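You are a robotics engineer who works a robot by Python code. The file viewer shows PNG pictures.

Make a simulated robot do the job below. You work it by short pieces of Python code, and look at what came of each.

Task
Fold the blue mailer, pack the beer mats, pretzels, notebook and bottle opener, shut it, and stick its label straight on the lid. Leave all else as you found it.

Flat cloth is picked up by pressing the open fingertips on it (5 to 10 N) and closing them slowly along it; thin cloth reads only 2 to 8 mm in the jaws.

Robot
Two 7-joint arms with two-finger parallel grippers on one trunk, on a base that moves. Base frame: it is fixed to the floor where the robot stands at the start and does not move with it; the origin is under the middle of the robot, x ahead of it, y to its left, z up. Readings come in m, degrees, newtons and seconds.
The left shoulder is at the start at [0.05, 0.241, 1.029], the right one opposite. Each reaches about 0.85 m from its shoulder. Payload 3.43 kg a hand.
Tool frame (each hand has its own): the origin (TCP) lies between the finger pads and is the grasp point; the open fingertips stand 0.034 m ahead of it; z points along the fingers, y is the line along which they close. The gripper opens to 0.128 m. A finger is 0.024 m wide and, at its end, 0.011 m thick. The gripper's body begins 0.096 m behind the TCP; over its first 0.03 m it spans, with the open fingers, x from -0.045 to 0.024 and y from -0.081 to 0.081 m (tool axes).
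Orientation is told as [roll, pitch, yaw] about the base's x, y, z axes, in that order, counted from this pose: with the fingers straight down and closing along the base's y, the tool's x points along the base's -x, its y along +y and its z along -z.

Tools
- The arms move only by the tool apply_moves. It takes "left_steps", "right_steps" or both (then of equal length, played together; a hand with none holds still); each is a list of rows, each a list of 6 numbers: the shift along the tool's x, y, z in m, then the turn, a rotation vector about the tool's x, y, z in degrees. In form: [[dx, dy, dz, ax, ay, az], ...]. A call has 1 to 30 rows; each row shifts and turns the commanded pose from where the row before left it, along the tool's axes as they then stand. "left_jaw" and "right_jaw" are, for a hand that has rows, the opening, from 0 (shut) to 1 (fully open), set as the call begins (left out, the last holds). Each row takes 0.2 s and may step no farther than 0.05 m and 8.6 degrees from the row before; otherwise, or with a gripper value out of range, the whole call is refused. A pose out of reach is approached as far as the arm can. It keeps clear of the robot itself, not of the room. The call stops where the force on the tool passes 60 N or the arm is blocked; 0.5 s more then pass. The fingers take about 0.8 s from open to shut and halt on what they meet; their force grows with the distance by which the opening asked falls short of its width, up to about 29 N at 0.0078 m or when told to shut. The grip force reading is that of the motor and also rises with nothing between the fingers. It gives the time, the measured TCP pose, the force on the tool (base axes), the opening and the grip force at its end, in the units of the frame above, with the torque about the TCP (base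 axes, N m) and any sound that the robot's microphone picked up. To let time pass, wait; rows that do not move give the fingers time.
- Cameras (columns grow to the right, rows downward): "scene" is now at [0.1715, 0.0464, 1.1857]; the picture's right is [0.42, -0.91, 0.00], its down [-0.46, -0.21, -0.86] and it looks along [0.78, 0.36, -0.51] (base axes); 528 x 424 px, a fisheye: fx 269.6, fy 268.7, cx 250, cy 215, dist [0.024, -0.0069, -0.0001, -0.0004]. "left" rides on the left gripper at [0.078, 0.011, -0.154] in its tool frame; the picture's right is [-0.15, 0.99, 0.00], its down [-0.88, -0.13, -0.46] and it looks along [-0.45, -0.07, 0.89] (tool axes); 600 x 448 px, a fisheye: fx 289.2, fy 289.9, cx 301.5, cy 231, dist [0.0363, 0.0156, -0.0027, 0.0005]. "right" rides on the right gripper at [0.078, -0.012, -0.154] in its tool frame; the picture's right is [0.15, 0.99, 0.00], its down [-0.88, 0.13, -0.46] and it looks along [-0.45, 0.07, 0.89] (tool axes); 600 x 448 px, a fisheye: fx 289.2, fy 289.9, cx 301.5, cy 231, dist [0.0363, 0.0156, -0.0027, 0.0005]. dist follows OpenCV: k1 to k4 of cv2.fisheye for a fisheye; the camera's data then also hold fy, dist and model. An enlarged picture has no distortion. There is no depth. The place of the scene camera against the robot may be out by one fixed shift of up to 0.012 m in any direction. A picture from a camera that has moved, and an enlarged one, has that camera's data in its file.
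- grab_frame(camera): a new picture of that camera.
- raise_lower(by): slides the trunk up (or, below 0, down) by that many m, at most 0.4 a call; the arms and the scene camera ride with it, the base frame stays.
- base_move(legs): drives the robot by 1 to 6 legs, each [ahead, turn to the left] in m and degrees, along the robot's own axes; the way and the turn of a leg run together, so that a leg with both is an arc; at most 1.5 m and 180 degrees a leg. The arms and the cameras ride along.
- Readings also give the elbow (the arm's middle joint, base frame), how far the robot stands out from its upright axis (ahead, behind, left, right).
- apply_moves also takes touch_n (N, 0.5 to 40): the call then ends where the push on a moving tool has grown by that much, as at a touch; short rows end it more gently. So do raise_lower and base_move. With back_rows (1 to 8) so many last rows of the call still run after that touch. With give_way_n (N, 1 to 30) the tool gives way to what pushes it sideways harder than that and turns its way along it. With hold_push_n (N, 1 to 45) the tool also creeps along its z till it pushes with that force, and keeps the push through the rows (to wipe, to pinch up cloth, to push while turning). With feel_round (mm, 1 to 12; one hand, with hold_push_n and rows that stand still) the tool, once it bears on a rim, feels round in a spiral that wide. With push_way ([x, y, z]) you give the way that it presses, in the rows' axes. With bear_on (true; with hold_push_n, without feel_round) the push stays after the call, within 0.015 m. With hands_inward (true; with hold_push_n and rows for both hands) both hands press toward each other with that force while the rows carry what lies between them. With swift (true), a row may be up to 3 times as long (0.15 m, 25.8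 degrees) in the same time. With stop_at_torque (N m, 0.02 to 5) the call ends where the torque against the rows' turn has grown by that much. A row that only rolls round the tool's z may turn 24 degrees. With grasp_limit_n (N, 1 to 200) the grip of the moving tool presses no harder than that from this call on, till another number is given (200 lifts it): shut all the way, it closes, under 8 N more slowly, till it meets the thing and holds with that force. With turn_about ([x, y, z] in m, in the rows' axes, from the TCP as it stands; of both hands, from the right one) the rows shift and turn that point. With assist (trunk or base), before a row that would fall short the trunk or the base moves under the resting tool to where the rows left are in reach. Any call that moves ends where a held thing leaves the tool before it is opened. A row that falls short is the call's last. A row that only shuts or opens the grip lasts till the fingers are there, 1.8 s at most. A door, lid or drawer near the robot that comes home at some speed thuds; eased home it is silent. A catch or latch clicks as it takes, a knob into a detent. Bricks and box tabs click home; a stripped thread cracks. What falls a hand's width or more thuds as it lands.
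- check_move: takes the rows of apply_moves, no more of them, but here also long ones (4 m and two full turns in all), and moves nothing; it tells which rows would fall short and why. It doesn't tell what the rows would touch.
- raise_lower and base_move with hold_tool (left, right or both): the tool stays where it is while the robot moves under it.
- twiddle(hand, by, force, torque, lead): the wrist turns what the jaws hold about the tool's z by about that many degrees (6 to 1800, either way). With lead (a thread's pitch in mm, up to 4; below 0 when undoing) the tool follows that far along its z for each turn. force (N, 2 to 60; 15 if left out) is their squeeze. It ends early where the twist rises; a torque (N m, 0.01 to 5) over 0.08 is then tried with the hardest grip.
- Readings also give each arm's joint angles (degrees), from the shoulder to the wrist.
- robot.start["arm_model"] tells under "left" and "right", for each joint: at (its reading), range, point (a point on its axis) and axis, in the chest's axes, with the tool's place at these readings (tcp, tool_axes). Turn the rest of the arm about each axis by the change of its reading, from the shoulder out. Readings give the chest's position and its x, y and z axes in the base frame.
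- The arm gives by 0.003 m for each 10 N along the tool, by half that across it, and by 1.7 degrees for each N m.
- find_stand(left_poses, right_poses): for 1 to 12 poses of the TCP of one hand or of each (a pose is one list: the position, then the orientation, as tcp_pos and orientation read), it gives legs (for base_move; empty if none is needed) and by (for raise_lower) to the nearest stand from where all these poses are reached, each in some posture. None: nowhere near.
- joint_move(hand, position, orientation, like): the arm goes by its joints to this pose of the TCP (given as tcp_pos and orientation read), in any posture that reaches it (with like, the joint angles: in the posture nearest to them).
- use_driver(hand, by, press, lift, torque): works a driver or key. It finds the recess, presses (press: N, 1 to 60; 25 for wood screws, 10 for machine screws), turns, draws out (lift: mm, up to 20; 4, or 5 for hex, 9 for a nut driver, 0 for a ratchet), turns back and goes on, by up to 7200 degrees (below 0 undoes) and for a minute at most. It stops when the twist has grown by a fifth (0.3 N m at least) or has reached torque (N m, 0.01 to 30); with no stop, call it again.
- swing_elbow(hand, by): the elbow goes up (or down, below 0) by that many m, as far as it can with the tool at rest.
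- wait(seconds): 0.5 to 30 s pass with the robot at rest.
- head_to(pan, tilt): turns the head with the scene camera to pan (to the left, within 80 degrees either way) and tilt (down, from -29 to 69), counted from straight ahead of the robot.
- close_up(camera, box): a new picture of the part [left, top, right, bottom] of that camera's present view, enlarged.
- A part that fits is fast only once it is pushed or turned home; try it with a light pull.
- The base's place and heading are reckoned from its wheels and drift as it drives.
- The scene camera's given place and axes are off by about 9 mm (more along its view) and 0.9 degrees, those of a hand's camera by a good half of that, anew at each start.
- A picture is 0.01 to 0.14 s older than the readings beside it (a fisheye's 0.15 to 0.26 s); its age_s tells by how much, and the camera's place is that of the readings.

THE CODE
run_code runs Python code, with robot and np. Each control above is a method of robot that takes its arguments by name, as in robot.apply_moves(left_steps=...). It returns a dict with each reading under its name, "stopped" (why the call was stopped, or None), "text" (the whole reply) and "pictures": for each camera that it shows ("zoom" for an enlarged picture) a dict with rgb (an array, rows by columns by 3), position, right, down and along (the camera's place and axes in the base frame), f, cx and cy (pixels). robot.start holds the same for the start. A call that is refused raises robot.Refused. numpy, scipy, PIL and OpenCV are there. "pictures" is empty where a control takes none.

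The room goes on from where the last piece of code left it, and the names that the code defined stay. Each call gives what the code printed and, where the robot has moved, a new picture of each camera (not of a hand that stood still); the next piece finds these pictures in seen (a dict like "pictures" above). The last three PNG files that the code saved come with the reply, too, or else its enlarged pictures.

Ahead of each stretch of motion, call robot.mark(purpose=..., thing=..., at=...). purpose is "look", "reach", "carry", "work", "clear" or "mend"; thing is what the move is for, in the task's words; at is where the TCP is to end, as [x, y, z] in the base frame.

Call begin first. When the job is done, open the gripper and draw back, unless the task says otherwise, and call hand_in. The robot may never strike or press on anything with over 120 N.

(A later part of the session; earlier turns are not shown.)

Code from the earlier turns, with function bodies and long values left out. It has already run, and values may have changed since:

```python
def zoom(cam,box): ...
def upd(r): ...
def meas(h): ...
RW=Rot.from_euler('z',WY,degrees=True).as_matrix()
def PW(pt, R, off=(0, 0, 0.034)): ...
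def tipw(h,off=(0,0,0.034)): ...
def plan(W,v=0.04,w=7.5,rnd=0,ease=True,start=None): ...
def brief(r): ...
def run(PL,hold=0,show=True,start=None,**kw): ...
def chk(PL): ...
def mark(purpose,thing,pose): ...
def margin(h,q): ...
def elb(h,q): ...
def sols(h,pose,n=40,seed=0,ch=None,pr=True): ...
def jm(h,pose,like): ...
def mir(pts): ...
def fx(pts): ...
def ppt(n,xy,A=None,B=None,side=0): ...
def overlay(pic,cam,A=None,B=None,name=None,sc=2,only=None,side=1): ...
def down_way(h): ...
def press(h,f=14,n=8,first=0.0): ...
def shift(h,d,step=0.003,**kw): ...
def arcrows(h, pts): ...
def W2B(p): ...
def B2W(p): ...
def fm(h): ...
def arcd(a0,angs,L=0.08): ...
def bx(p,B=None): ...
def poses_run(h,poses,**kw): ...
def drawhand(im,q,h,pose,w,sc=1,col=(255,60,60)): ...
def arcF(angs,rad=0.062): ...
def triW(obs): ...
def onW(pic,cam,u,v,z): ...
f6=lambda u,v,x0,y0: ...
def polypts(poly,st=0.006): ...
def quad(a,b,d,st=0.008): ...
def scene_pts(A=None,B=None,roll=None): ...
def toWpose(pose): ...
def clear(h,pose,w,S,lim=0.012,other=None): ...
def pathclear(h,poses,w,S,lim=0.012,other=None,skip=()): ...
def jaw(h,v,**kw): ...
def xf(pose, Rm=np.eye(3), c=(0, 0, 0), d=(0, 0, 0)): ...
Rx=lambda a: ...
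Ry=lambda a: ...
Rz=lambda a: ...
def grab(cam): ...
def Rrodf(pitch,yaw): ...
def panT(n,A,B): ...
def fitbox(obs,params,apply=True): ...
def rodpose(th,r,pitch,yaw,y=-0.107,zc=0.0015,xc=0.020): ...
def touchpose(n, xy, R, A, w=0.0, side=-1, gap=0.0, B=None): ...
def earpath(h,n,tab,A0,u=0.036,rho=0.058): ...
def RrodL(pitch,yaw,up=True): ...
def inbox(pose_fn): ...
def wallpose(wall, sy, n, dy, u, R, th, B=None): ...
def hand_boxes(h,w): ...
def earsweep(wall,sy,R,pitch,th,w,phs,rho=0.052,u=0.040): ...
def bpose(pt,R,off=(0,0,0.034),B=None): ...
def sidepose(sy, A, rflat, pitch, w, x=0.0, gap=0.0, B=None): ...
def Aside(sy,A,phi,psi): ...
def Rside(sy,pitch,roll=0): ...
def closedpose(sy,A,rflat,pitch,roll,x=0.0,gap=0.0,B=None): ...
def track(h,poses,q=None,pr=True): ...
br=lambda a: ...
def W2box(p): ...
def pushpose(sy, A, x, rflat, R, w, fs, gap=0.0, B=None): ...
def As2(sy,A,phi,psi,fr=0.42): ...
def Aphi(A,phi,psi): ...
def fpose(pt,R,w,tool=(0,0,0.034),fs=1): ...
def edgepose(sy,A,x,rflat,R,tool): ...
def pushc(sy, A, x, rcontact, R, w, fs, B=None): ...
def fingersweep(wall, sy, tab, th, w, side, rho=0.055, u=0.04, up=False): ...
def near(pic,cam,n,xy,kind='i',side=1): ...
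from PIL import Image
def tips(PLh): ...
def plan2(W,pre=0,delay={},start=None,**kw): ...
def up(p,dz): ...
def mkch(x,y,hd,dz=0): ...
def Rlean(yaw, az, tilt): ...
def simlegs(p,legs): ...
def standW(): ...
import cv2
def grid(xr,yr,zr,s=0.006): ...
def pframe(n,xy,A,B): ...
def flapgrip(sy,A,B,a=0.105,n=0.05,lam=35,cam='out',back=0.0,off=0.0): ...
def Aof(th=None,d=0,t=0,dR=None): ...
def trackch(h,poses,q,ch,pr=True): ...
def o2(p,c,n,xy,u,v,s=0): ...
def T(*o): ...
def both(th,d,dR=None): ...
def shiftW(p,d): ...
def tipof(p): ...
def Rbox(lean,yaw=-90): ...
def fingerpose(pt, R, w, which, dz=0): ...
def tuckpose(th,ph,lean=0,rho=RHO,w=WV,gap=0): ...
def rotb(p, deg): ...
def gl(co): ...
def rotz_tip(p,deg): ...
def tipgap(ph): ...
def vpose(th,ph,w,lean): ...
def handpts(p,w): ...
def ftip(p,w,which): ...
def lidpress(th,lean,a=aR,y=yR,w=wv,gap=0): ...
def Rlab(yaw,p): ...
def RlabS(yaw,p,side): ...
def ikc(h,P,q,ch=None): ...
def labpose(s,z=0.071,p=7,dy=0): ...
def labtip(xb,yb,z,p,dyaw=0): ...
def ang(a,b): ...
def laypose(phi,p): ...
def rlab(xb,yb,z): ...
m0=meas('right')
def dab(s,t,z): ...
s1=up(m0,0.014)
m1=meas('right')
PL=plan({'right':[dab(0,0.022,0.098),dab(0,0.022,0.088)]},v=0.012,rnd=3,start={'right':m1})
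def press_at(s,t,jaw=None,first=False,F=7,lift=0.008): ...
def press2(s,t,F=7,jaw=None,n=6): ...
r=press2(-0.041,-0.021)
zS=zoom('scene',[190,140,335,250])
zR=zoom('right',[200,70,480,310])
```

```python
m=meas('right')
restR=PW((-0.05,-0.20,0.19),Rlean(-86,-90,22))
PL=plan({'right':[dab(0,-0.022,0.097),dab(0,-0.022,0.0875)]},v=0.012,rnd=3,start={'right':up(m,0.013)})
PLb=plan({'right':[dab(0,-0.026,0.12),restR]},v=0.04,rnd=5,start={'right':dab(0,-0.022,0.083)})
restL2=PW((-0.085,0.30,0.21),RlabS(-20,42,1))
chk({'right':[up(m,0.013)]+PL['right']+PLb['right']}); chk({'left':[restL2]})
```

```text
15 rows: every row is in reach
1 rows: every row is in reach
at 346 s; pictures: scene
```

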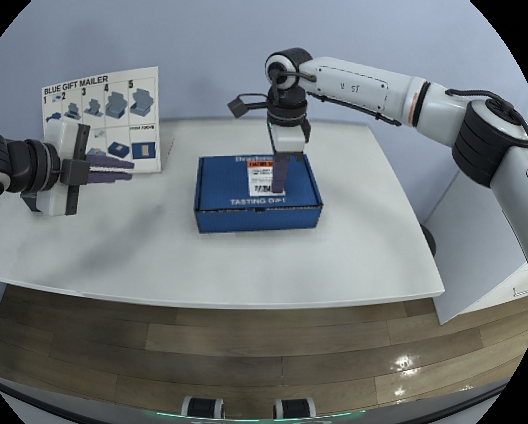

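```python
m=meas('right'); mark('reach','label',dab(0,-0.022,0.086))
run({'right':[up(m,0.007),up(m,0.014)]},start={'right':m},show=False); m=meas('right')
PL=plan({'right':[dab(0,-0.022,0.097),dab(0,-0.022,0.0875)]},v=0.011,rnd=3,start={'right':m})
run(PL,start={'right':m},right_jaw=0.072/0.128,show=False); print(tipw('right'))
mark('work','label',dab(0,-0.022,0.083))
r=upd(robot.apply_moves(right_steps=[[0.]*6]*5,hold_push_n=7)); brief(r); print(RW.T@np.array(r['right_moment']))
m=meas('right'); mark('clear','label',restR)
run({'right':[up(m,0.008),up(m,0.022)]},start={'right':m},show=False); m=meas('right')
PL=plan2({'right':[shiftW(m,(-0.008,-0.02,0.03)),restR]},v=0.04,rnd=5,start={'right':m})
mL=meas('left'); PL['left']=[mL]*len(PL['right'])
r=run(PL,start={'right':m,'left':mL},right_jaw=1.0,left_jaw=1.0)
zS=zoom('scene',[190,135,335,245]); pS=grab('scene'); zR=zoom('right',[220,0,480,220])
Image.fromarray(zS['rgb']).save('a.png'); Image.fromarray(cv2.resize(pS['rgb'],None,fx=2,fy=2,interpolation=cv2.INTER_CUBIC)).save('b.png'); Image.fromarray(zR['rgb']).save('c.png')
```

```text
[ 0.0348 -0.03    0.087 ]
t=349.3 stopped=None
 left tip [-0.0723  0.2485  0.1905] z-axis [ 0.7  -0.25 -0.67] F [ 0.6 -0.1  0.4] w 0.0089 grip 0.0 q [74.6, 75.9, -75.2, 132.9, 55.1, -54.7, -44.5]
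 right tip [ 0.0354 -0.0293  0.083 ] z-axis [ 0.  0. -1.] F [-2.3 -0.5  6. ] w 0.0715 grip 0.0 q [89.4, -1.9, -97.1, 33.7, -84.3, 85.4, -58.6]
  | right joints allow a turn about the tool's z of: [230.0, -110.0]
[-0.0051 -0.2469 -0.01  ]
t=352.1 stopped=None
 left tip [-0.0715  0.2481  0.1913] z-axis [ 0.7  -0.25 -0.67] F [ 0.1 -0.1 -0.1] w 0.1275 grip 0.2 q [74.6, 76.0, -75.2, 132.9, 55.3, -54.6, -45.0]
 right tip [-0.0492 -0.2008  0.1908] z-axis [-0.    0.37 -0.93] F [ 0.3 -0.6  0.6] w 0.1277 grip 0.0 q [93.5, 49.9, -84.1, 81.9, -70.6, 86.6, -60.2]
  | left joints allow a turn about the tool's z of: [130.0, -220.0]
  | right joints allow a turn about the tool's z of: [240.0, -110.0]
at 352 s; pictures: scene, right, left, a.png, b.png, c.png
```

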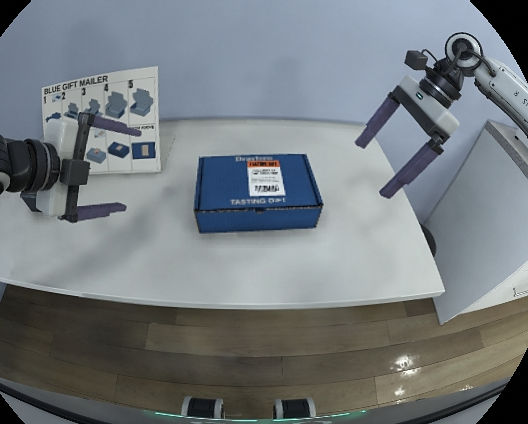

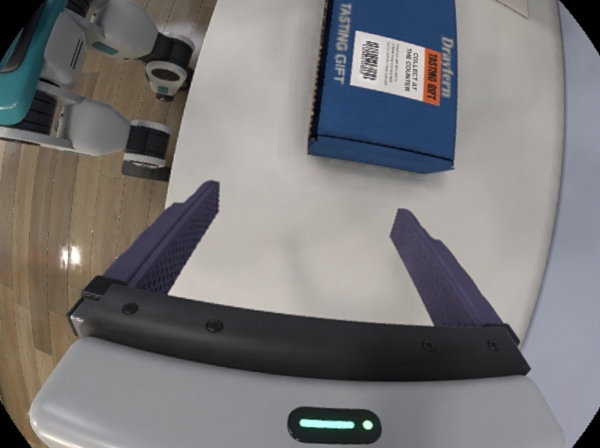

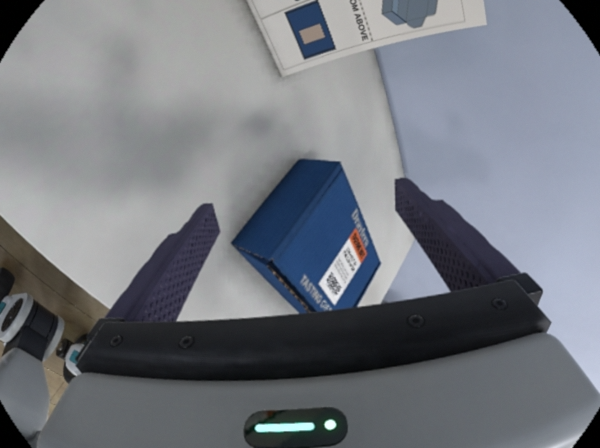

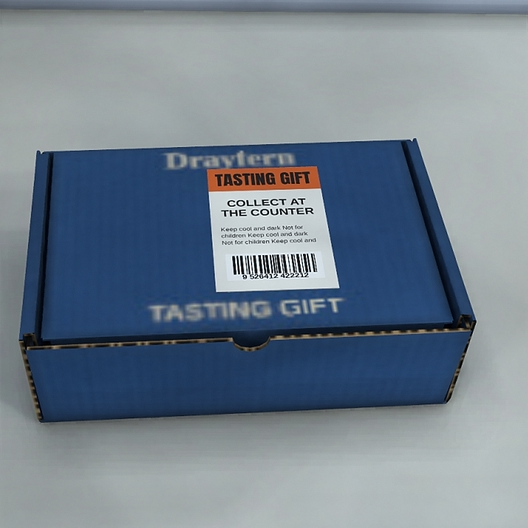

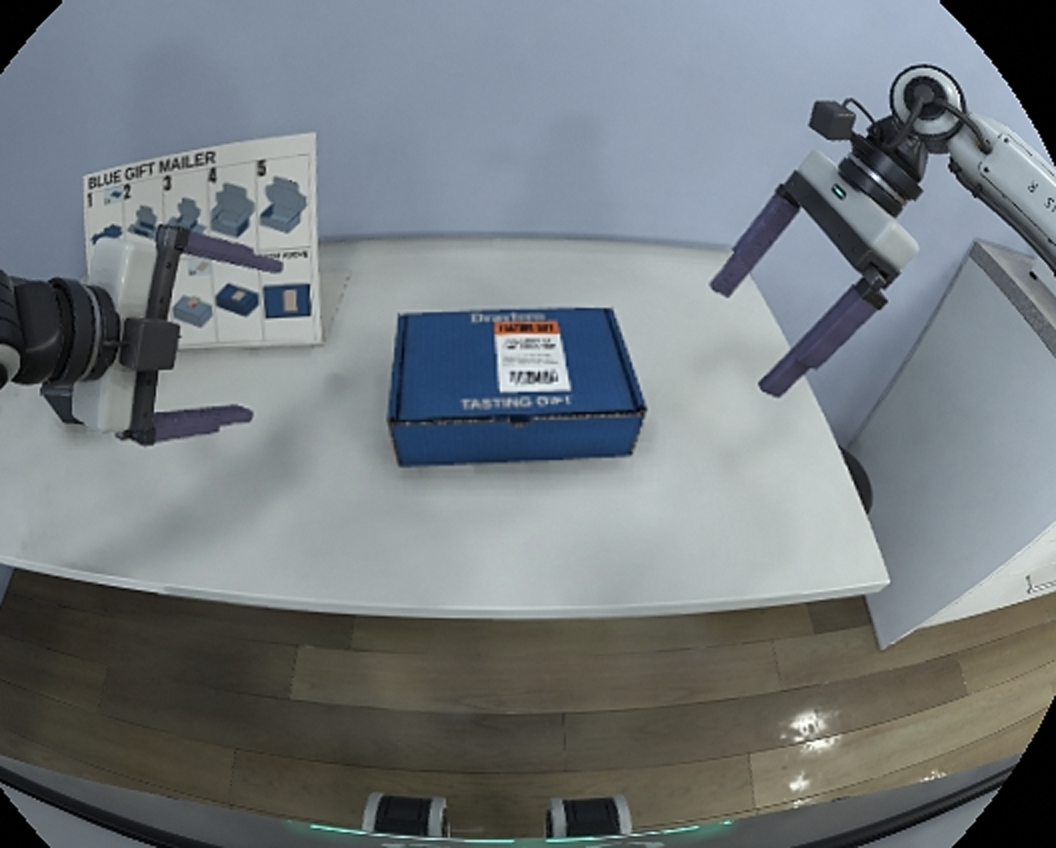

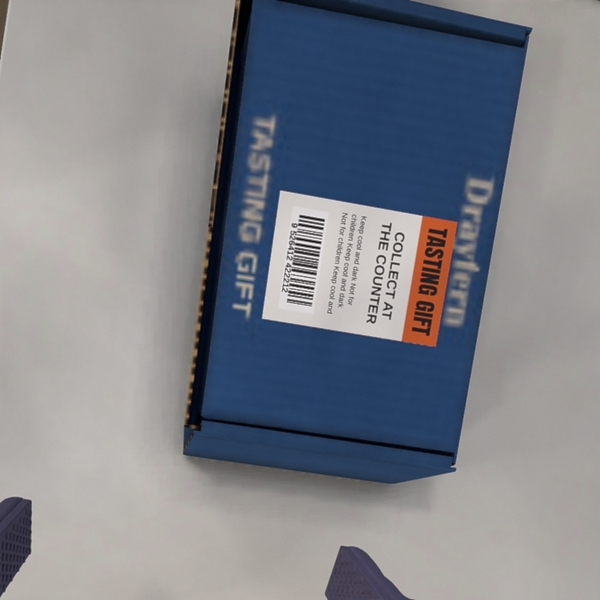

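```python
r=upd(robot.wait(seconds=5))
z=0.083
zS=zoom('scene',[190,135,335,245]); zR=zoom('right',[220,0,480,220]); zL=zoom('left',[222,150,392,320])
Q={k:onW(zR,'right',u,v,z) for k,(u,v) in dict(NL=(280,191),NR=(262,319),FL=(457,222),FR=(436,347),s1=(202,418),s2=(453,452),h1=(526,48)).items()}
print('label long',ang(Q['NL'],Q['FL']),ang(Q['NR'],Q['FR']),'short',ang(Q['NR'],Q['NL'])-90,ang(Q['FR'],Q['FL'])-90,'| lid side',ang(Q['s1'],Q['s2']),'hinge',ang(Q['s2'],Q['h1'])-90)
print('sizes',np.linalg.norm(Q['NL']-Q['FL']),np.linalg.norm(Q['NL']-Q['NR']))
zR2=zoom('right',[340,20,460,120])
Image.fromarray(zS['rgb']).save('a.png'); Image.fromarray(br(zL['rgb'])).save('b.png'); Image.fromarray(br(zR2['rgb'])).save('c.png')
```

```text
label long 5.797888151328842 5.37021174871527 short 4.821925282761072 5.1190798816599425 | lid side 5.750004075158278 hinge 4.743270451300958
sizes 0.11372328581345124 0.074848438478679
at 357 s; pictures: scene, a.png, b.png, c.png
```

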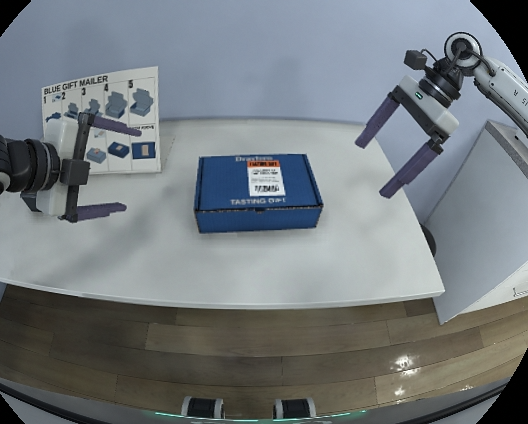

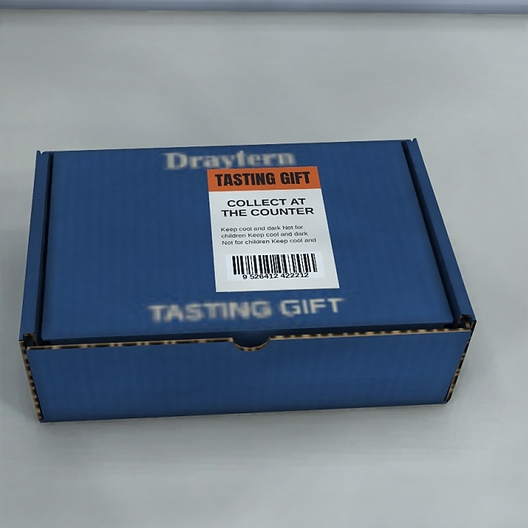

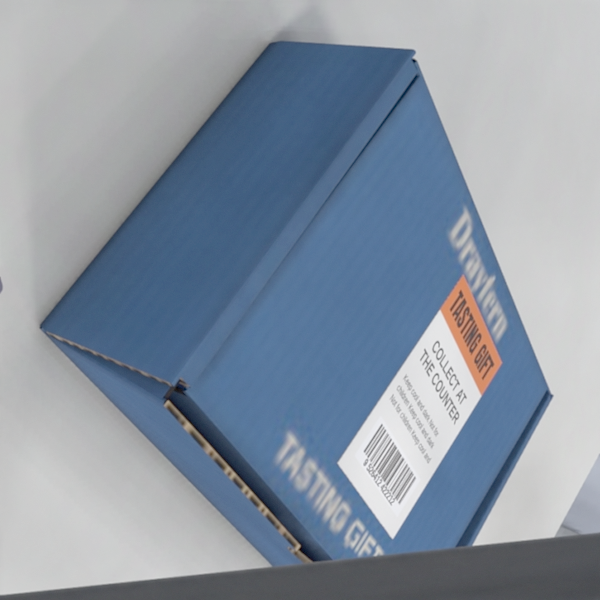

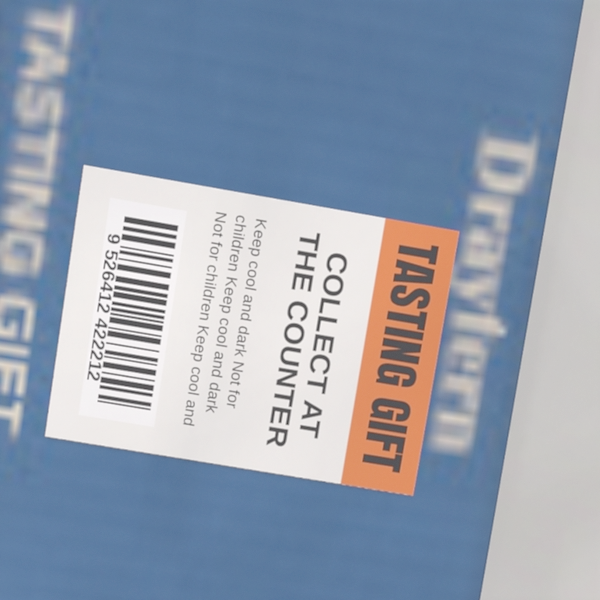

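Request:
hand_in()

```text
Handed in.
```

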